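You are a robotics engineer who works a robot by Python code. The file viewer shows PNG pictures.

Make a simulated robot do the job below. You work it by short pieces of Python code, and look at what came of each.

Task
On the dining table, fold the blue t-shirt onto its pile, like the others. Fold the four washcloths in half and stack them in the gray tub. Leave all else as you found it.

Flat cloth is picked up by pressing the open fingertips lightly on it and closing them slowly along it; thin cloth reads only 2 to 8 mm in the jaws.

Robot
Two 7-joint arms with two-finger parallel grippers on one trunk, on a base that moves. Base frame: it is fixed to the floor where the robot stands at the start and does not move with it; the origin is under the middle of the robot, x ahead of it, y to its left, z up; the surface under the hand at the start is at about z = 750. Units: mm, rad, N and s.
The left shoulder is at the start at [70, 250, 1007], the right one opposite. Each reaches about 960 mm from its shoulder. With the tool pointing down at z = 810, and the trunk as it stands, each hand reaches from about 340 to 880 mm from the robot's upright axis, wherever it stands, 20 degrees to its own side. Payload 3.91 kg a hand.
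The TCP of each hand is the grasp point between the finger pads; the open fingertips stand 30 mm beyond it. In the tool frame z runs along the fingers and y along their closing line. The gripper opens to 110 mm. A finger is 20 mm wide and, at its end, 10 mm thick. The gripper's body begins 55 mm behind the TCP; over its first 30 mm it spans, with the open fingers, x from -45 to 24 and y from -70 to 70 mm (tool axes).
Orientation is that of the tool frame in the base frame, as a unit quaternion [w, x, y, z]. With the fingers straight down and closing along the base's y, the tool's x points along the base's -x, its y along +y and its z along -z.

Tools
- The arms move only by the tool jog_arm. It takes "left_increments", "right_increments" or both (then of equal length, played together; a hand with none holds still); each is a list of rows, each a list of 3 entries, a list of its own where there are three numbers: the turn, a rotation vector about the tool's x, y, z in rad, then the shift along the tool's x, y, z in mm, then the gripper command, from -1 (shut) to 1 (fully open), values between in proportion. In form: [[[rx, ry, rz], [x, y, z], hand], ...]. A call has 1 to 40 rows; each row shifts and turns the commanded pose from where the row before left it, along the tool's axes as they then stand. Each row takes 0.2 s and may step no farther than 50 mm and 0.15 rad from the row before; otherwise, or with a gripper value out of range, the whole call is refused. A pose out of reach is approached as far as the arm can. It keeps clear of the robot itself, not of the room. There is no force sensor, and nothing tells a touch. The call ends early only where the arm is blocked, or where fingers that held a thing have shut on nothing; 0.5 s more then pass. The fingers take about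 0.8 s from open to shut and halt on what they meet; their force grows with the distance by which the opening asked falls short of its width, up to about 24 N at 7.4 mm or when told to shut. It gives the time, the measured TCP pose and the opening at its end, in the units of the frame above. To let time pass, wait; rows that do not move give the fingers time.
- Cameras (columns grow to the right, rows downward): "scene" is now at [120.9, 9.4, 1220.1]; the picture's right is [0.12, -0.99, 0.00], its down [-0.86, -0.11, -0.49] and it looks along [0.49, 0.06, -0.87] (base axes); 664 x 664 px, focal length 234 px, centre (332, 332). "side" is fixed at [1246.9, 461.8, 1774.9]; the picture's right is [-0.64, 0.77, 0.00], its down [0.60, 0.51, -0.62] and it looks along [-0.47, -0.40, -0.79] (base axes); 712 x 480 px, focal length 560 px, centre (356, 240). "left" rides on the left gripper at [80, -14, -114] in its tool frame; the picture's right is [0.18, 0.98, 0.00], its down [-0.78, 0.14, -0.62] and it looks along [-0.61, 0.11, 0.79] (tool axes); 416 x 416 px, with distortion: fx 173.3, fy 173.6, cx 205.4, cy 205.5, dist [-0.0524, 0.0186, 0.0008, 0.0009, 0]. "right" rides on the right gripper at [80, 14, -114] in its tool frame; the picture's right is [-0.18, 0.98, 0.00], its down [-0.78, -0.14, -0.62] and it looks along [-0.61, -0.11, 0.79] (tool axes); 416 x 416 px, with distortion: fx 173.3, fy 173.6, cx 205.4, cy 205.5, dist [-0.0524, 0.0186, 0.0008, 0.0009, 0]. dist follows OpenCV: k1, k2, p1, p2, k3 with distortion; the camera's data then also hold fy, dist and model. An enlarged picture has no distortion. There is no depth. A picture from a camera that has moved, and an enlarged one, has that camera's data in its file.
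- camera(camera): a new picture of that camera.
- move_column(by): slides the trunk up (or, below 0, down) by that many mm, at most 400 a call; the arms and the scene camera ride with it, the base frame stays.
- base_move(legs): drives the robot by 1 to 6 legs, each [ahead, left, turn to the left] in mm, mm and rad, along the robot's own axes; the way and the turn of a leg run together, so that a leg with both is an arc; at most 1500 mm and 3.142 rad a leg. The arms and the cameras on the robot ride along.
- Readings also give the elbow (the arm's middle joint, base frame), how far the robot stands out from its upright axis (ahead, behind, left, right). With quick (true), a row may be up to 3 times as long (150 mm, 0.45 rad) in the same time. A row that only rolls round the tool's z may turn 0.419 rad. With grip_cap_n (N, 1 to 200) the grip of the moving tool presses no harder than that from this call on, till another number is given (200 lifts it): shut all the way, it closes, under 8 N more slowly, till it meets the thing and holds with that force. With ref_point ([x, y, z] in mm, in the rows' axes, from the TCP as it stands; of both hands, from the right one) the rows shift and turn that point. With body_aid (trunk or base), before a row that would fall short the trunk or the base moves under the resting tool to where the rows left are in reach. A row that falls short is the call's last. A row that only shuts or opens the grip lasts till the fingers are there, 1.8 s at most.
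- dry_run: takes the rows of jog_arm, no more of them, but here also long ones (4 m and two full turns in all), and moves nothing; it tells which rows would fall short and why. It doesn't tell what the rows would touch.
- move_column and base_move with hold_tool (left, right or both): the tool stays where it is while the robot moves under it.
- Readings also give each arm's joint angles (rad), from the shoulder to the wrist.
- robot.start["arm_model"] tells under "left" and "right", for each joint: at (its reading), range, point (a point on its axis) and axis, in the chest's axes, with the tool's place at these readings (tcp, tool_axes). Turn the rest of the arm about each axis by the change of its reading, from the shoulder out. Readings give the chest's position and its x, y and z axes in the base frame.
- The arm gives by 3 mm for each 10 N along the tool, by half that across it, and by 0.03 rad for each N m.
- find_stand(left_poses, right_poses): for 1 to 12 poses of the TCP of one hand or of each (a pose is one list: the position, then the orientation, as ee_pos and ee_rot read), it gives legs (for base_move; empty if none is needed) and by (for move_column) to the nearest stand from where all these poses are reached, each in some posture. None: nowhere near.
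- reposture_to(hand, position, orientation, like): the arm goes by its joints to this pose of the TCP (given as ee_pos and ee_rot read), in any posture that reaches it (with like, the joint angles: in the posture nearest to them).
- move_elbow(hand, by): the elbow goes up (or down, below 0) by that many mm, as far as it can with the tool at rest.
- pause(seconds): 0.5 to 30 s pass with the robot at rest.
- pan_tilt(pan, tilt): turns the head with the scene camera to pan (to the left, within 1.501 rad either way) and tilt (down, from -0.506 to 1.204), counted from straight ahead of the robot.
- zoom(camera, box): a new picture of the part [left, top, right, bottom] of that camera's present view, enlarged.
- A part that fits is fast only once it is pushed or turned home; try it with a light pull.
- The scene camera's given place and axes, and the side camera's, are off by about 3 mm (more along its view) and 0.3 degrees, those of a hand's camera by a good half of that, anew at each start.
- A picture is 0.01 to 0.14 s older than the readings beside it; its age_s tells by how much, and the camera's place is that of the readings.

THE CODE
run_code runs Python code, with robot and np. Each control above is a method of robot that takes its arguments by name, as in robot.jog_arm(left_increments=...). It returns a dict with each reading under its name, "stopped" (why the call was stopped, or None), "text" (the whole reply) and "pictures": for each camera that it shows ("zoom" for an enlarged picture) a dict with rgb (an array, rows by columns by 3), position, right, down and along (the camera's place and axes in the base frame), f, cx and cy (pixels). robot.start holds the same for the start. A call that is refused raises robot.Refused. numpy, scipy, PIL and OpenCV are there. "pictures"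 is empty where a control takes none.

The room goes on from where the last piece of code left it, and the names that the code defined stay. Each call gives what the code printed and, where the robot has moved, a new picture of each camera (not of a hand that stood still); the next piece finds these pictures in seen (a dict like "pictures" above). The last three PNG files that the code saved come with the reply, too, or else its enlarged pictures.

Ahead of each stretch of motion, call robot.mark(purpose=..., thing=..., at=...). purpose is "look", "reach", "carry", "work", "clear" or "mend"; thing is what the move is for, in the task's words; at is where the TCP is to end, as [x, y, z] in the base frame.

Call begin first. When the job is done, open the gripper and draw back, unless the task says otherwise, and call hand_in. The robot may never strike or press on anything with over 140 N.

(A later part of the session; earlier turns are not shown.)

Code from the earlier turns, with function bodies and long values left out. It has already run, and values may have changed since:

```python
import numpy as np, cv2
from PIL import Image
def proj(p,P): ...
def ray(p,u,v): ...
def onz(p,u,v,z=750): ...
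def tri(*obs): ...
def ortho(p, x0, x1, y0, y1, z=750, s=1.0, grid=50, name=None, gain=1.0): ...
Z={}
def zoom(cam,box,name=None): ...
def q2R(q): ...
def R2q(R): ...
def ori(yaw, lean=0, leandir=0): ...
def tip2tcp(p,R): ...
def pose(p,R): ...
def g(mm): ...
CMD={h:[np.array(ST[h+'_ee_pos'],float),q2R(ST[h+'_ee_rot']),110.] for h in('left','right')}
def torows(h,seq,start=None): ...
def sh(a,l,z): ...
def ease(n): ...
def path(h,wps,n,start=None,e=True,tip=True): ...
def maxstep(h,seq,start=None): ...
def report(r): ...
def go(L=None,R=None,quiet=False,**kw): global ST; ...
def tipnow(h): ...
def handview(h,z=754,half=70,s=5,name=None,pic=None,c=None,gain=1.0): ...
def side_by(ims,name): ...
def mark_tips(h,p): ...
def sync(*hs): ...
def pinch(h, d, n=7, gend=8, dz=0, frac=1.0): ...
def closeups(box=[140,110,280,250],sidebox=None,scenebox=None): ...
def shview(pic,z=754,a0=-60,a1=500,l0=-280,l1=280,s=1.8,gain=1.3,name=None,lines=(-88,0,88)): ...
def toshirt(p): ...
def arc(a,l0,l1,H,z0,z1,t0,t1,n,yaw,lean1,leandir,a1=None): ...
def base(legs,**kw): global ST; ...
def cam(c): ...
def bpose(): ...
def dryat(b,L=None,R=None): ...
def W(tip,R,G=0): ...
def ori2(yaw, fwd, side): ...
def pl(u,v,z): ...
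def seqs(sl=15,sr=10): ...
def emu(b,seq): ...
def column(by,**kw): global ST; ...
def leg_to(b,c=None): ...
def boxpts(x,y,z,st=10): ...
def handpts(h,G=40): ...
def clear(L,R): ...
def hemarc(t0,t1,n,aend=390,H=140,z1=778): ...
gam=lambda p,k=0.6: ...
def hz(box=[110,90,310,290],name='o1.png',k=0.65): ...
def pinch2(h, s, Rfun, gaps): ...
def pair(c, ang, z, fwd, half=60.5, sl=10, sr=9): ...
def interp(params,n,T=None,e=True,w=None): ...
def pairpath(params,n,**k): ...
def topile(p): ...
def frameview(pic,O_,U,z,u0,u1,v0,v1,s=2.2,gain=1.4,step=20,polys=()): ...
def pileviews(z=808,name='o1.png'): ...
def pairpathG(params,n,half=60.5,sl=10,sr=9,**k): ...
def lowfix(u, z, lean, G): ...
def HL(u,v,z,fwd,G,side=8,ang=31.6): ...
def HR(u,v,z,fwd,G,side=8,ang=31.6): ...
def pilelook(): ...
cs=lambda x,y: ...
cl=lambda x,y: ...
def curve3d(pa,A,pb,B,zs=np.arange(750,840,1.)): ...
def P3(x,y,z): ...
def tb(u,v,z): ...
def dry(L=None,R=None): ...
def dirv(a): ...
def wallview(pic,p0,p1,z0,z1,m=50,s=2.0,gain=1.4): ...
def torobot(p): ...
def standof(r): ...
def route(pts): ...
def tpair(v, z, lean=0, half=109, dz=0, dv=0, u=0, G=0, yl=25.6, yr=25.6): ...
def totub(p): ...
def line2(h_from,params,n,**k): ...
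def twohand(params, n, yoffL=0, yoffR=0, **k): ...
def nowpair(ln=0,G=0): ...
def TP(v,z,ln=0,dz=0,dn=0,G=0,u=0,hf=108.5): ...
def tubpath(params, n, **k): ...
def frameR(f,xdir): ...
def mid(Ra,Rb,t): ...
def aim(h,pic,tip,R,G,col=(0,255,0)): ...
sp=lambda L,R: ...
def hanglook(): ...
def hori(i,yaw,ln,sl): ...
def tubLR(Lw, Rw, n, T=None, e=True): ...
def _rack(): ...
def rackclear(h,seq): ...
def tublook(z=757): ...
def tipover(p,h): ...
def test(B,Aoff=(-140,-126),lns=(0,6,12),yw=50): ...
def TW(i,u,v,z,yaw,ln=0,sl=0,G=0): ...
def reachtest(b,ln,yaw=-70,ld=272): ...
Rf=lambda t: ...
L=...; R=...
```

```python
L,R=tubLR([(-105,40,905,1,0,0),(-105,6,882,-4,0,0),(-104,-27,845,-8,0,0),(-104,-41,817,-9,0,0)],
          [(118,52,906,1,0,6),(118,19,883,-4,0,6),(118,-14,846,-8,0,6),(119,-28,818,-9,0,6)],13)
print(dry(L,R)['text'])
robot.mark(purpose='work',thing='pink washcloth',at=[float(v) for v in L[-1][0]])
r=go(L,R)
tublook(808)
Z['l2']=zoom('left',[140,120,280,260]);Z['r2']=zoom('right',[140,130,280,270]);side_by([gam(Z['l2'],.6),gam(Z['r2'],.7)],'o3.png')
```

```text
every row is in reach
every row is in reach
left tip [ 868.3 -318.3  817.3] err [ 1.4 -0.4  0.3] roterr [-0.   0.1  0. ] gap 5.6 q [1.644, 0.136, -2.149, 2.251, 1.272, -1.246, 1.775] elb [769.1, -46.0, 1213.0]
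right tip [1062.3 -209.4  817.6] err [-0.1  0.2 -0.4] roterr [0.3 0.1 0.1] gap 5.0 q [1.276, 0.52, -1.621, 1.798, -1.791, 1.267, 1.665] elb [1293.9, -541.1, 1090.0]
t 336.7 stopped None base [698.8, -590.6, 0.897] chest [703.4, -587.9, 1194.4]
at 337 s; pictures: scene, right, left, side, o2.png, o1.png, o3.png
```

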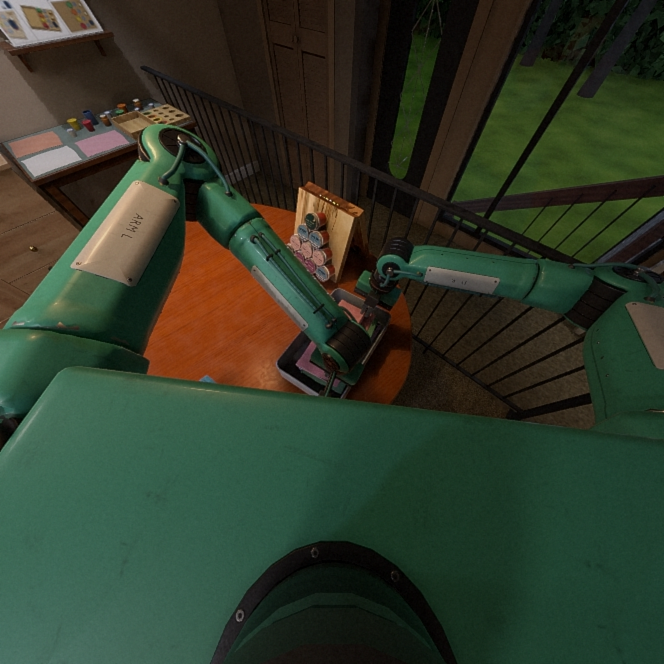

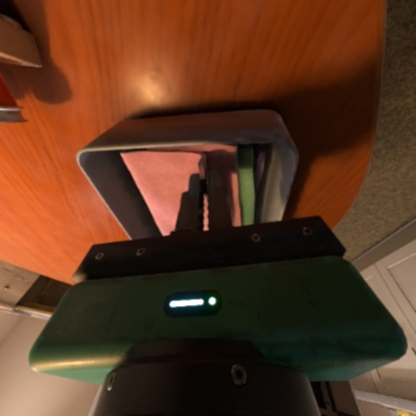

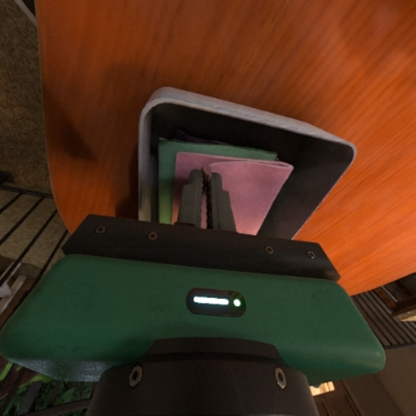

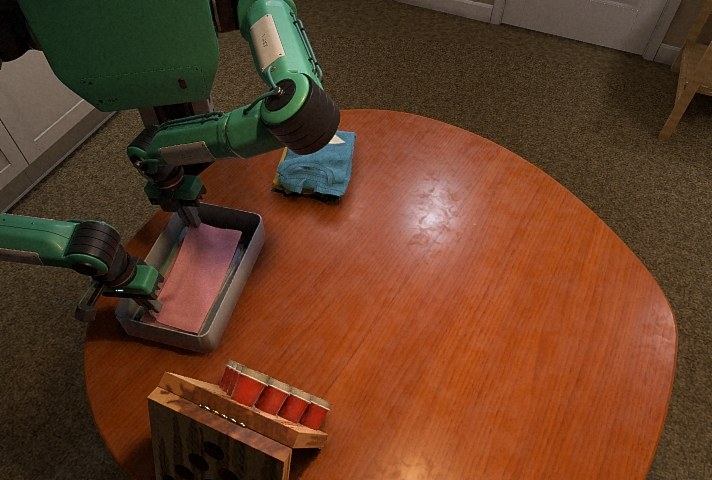

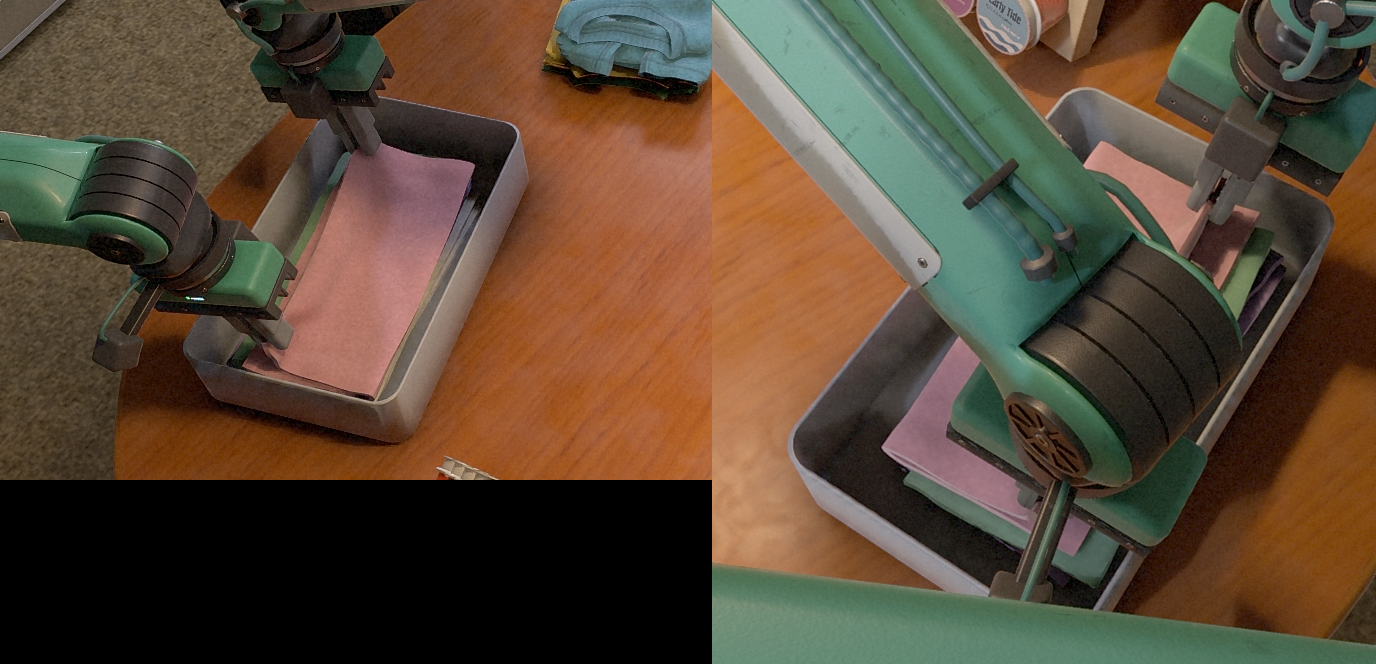

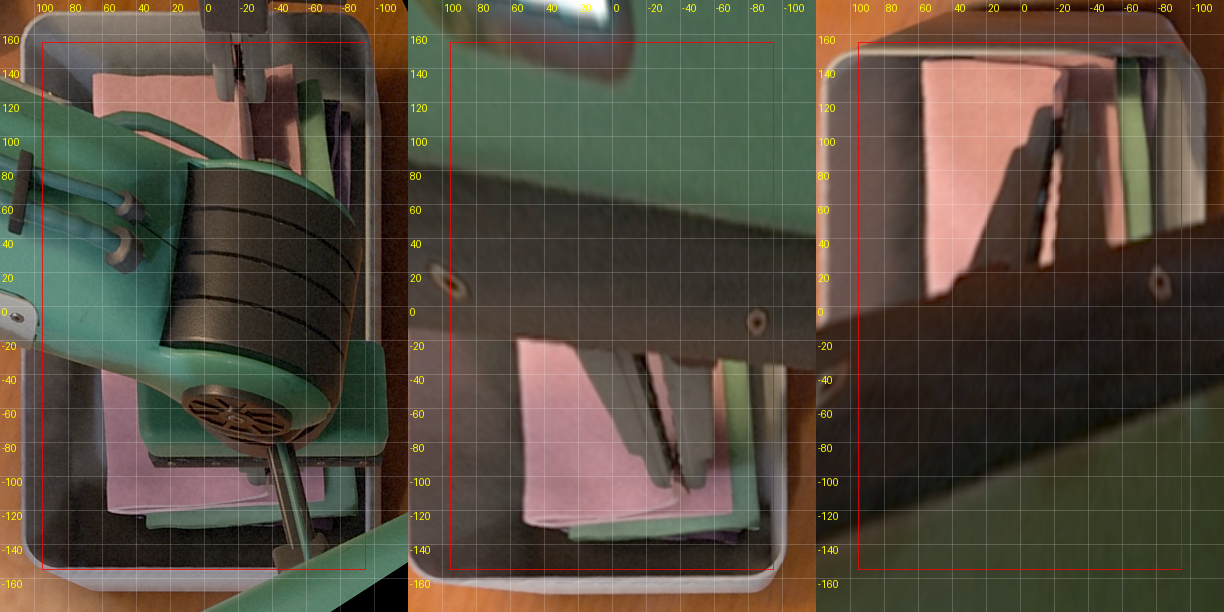

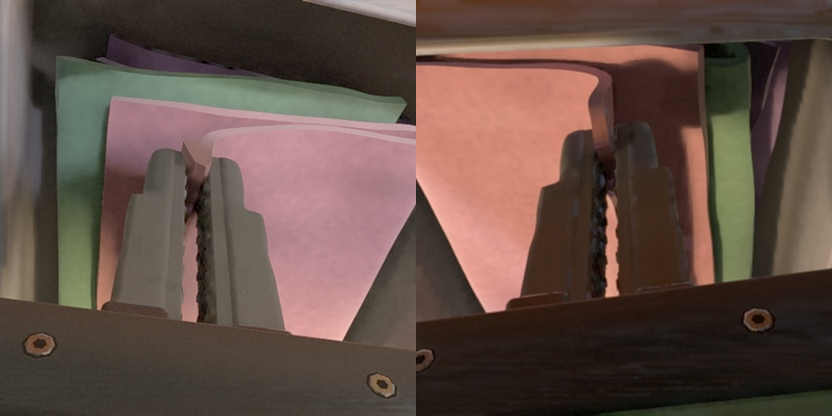

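```python
L1,R1=tubLR([(-104,-48,817,-6,24,0)],[(119,-35,818,-6,24,6)],3)
sv={h:list(CMD[h]) for h in CMD}
CMD['left']=list(L1[-1]);CMD['right']=list(R1[-1])
T=[1.4,2.4,4.2,7]
Lw=[TW(0,-104,-61,821,25.6,-2,0,24),TW(0,-104,-65,846,25.6,0,0,26),TW(0,-120,-45,920,25.6,0,0,60),TW(0,-205,50,1000,25.6,0,0,110)]
Rw=[TW(1,119,-52,821,25.6,-2,6,24),TW(1,119,-58,846,25.6,0,6,26),TW(1,128,-72,920,25.6,0,4,60),TW(1,170,-150,1000,25.6,0,0,110)]
L2=path('left',[w+(t,) for w,t in zip(Lw,T)],14);R2=path('right',[w+(t,) for w,t in zip(Rw,T)],14)
for h in CMD: CMD[h]=sv[h]
L=L1+L2;R=R1+R2
print(maxstep('left',L),maxstep('right',R),clear(L,R),dry(L,R)['text'],[round(float(q[2])) for q in L],[round(float(q[0][2]-30)) for q in L])
```

```text
left hand would fall short: row 14, 15, 16, 17 (row 14: joint 4 at its end (1 is at the shoulder); short by 25.0 mm and 0.0 rad; the last pose is in reach with the trunk moved by -200.0 mm; with body_aid the robot looks for a place from which the rows are in reach)
(np.float64(29.17599574694792), np.float64(0.030477471764348663)) (np.float64(28.23921777102719), np.float64(0.030477471764348726)) [104, 104, 104, 104, 104, 104, 103, 103, 105, 113, 123, 137, 160, 191, 227, 260, 285] left hand would fall short: row 14, 15, 16, 17 (row 14: joint 4 at its end (1 is at the shoulder); short by 25.0 mm and 0.0 rad; the last pose is in reach with the trunk moved by -200.0 mm; with body_aid the robot looks for a place from which the rows are in reach) [7, 17, 24, 24, 24, 24, 25, 26, 35, 47, 59, 69, 80, 89, 98, 105, 110] [817, 817, 817, 817, 818, 820, 825, 842, 864, 891, 917, 938, 956, 971, 984, 993, 1000]
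at 337 s; pictures: scene, side
```

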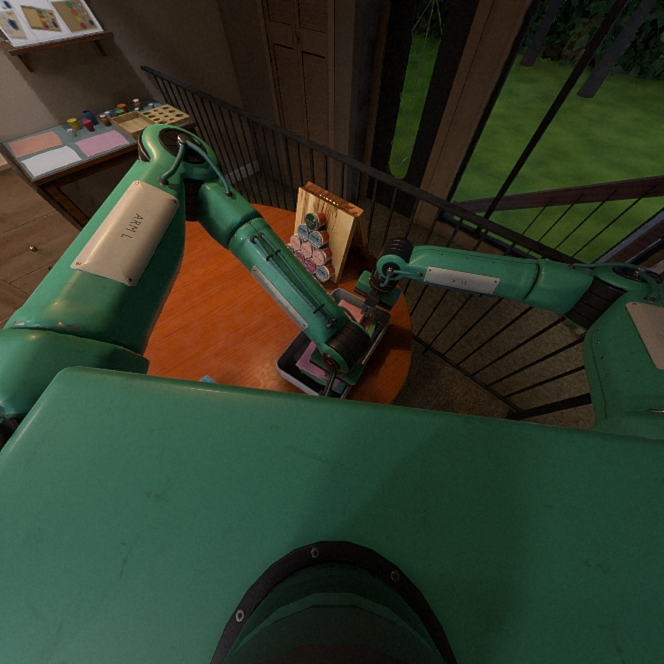

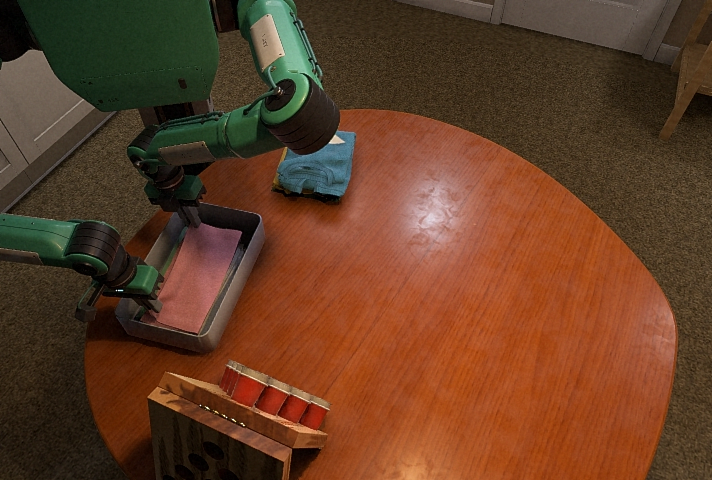

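```python
CMD['left']=list(L1[-1]);CMD['right']=list(R1[-1])
Lw=[TW(0,-104,-61,821,25.6,-2,0,24),TW(0,-104,-65,846,25.6,0,0,26),TW(0,-106,-30,920,25.6,0,0,60),TW(0,-130,150,1010,25.6,0,0,110)]
Rw=[TW(1,119,-52,821,25.6,-2,6,24),TW(1,119,-58,846,25.6,0,6,26),TW(1,124,-66,920,25.6,0,4,60),TW(1,140,-85,1010,25.6,0,0,110)]
L2=path('left',[w+(t,) for w,t in zip(Lw,T)],15);R2=path('right',[w+(t,) for w,t in zip(Rw,T)],15)
for h in CMD: CMD[h]=sv[h]
L=L1+L2;R=R1+R2
tx=dry(L,R)['text'];print(maxstep('left',L),maxstep('right',R),tx)
if 'every' in tx:
    robot.mark(purpose='clear',thing='pink washcloth',at=[float(v) for v in L[-1][0]])
    r=go(L,R)
    tublook(811)
```

```text
every row is in reach
(np.float64(36.78928496150662), np.float64(0.02774205732593046)) (np.float64(26.21990606125714), np.float64(0.02774205732593042)) every row is in reach
left tip [ 759.5 -157.6 1010.6] err [-1.4 -0.6  0.6] roterr [-0.1 -0.   0.1] gap 110.0 q [2.075, 0.998, -1.993, 2.436, 1.751, -1.377, 0.918] elb [425.0, -14.0, 1300.0]
right tip [1105.2 -252.  1009.5] err [-0.8  0.1 -0.5] roterr [0.2 0.1 0.1] gap 110.0 q [1.59, 0.602, -1.496, 1.941, -1.529, 1.641, 1.787] elb [1316.0, -559.0, 1203.1]
t 340.7 stopped None base [698.8, -590.6, 0.897] chest [701.5, -587.4, 1194.7]
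at 341 s; pictures: scene, right, left, side, o2.png, o1.png
```

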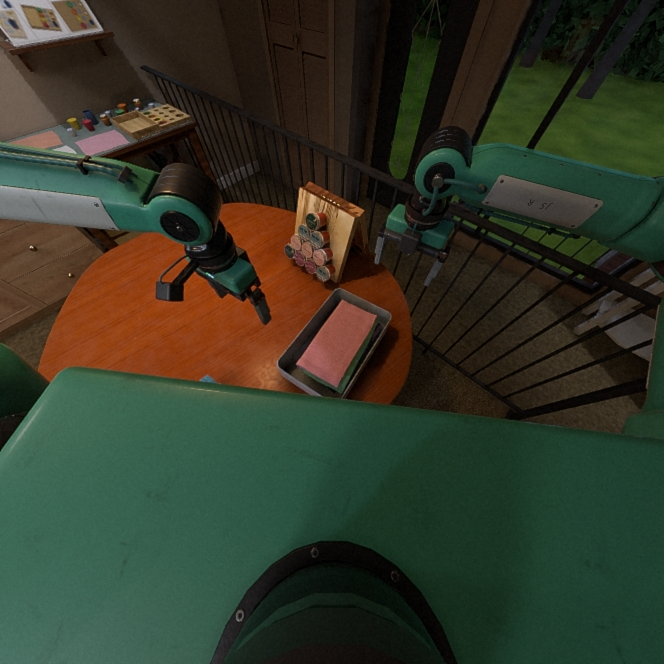

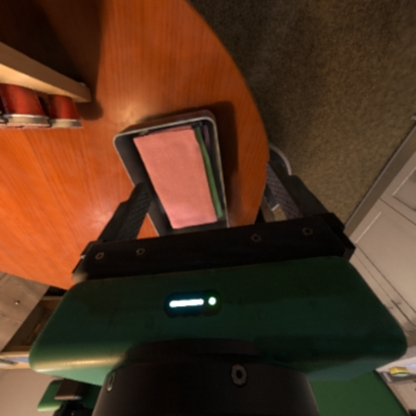

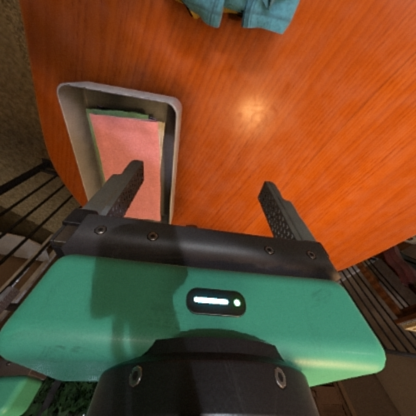

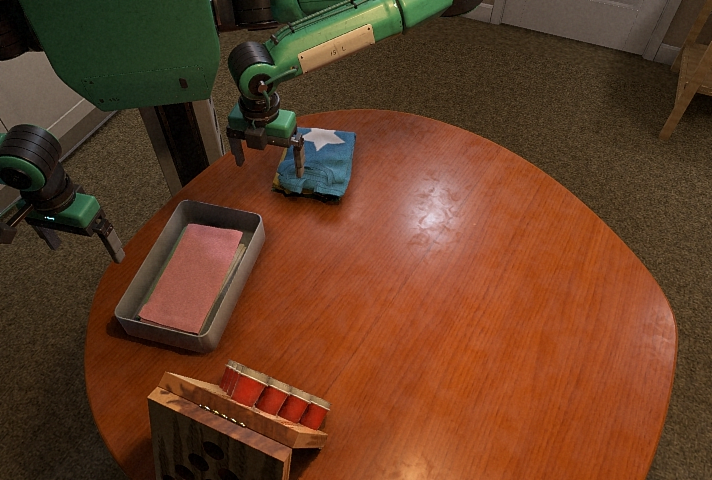

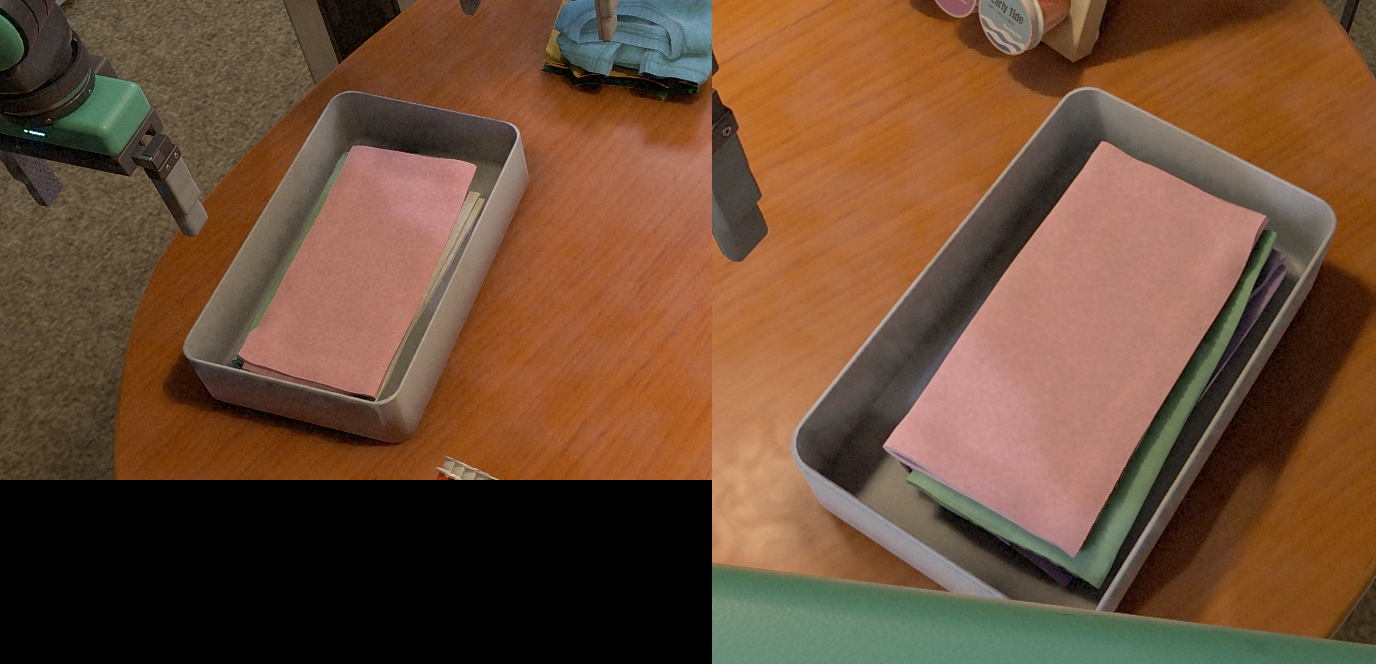

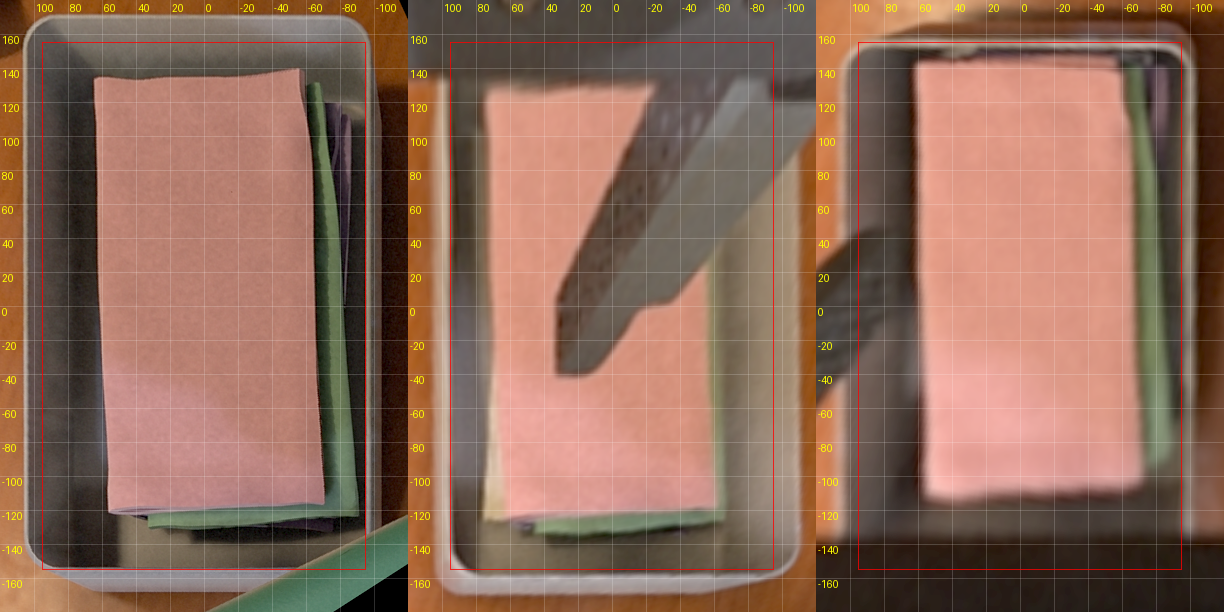

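```python
a=robot.start['pictures']['side']['rgb'];b=cam('side')['rgb']
Image.fromarray(np.hstack([a,b])).save('o1.png')
Image.fromarray(((a.astype(float)+b)/2).astype(np.uint8)).resize((1424,960),Image.BICUBIC).save('o2.png')
side_by([gam(zoom('side',[255,110,375,220]),.8),gam(zoom('left',[160,0,320,100]),.8)],'o3.png')
```

```text
at 341 s; pictures: o1.png, o2.png, o3.png
```

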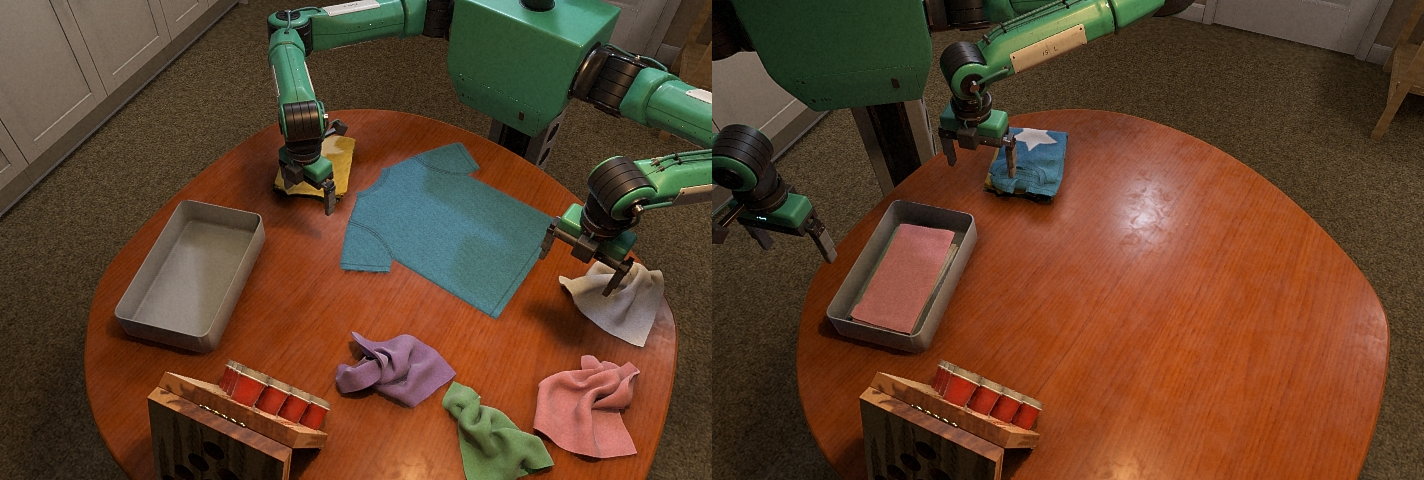

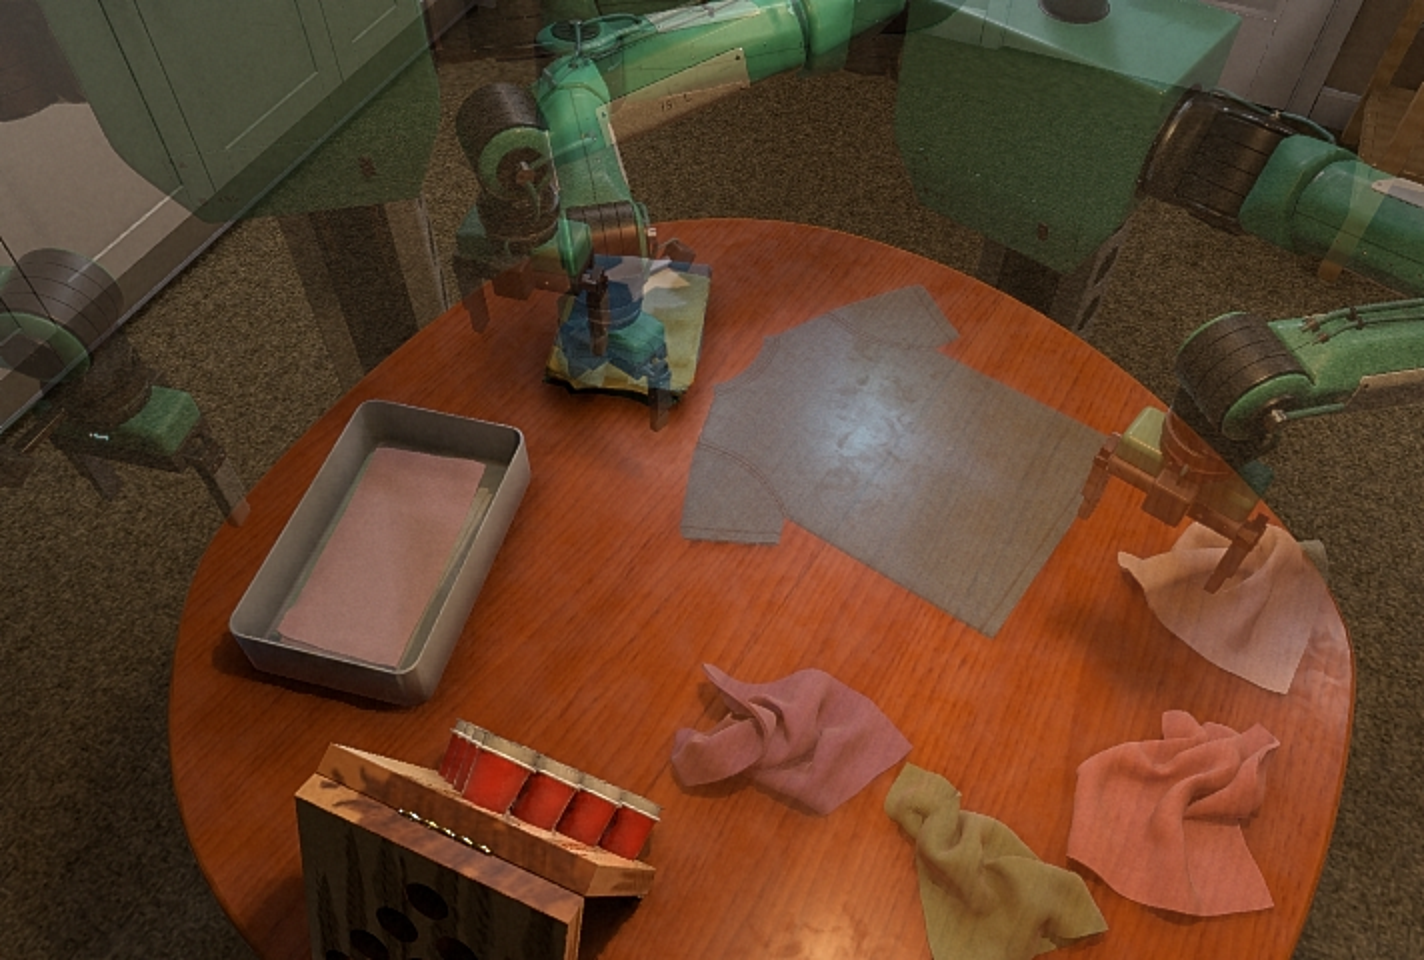

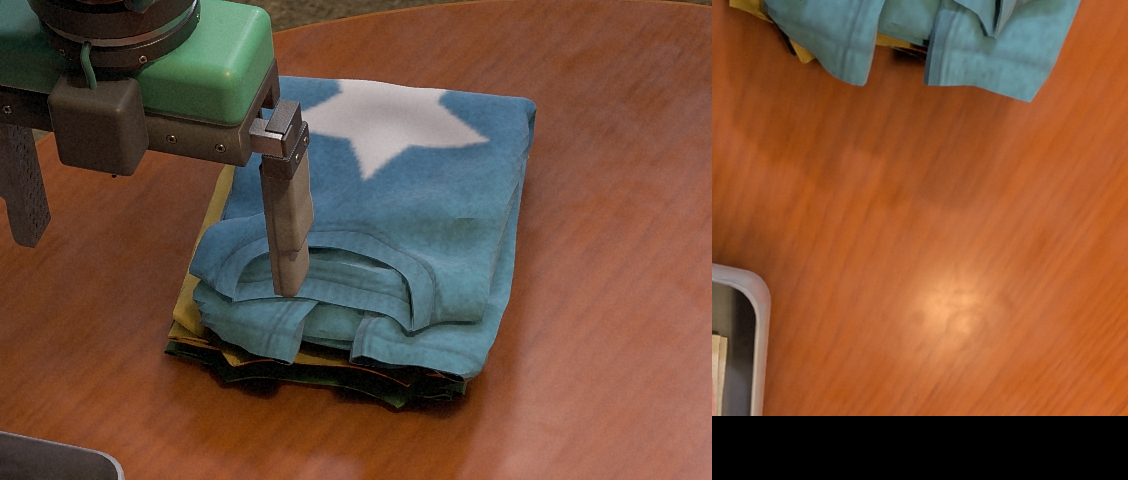

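Request:
hand_in()

```text
Handed in.
```

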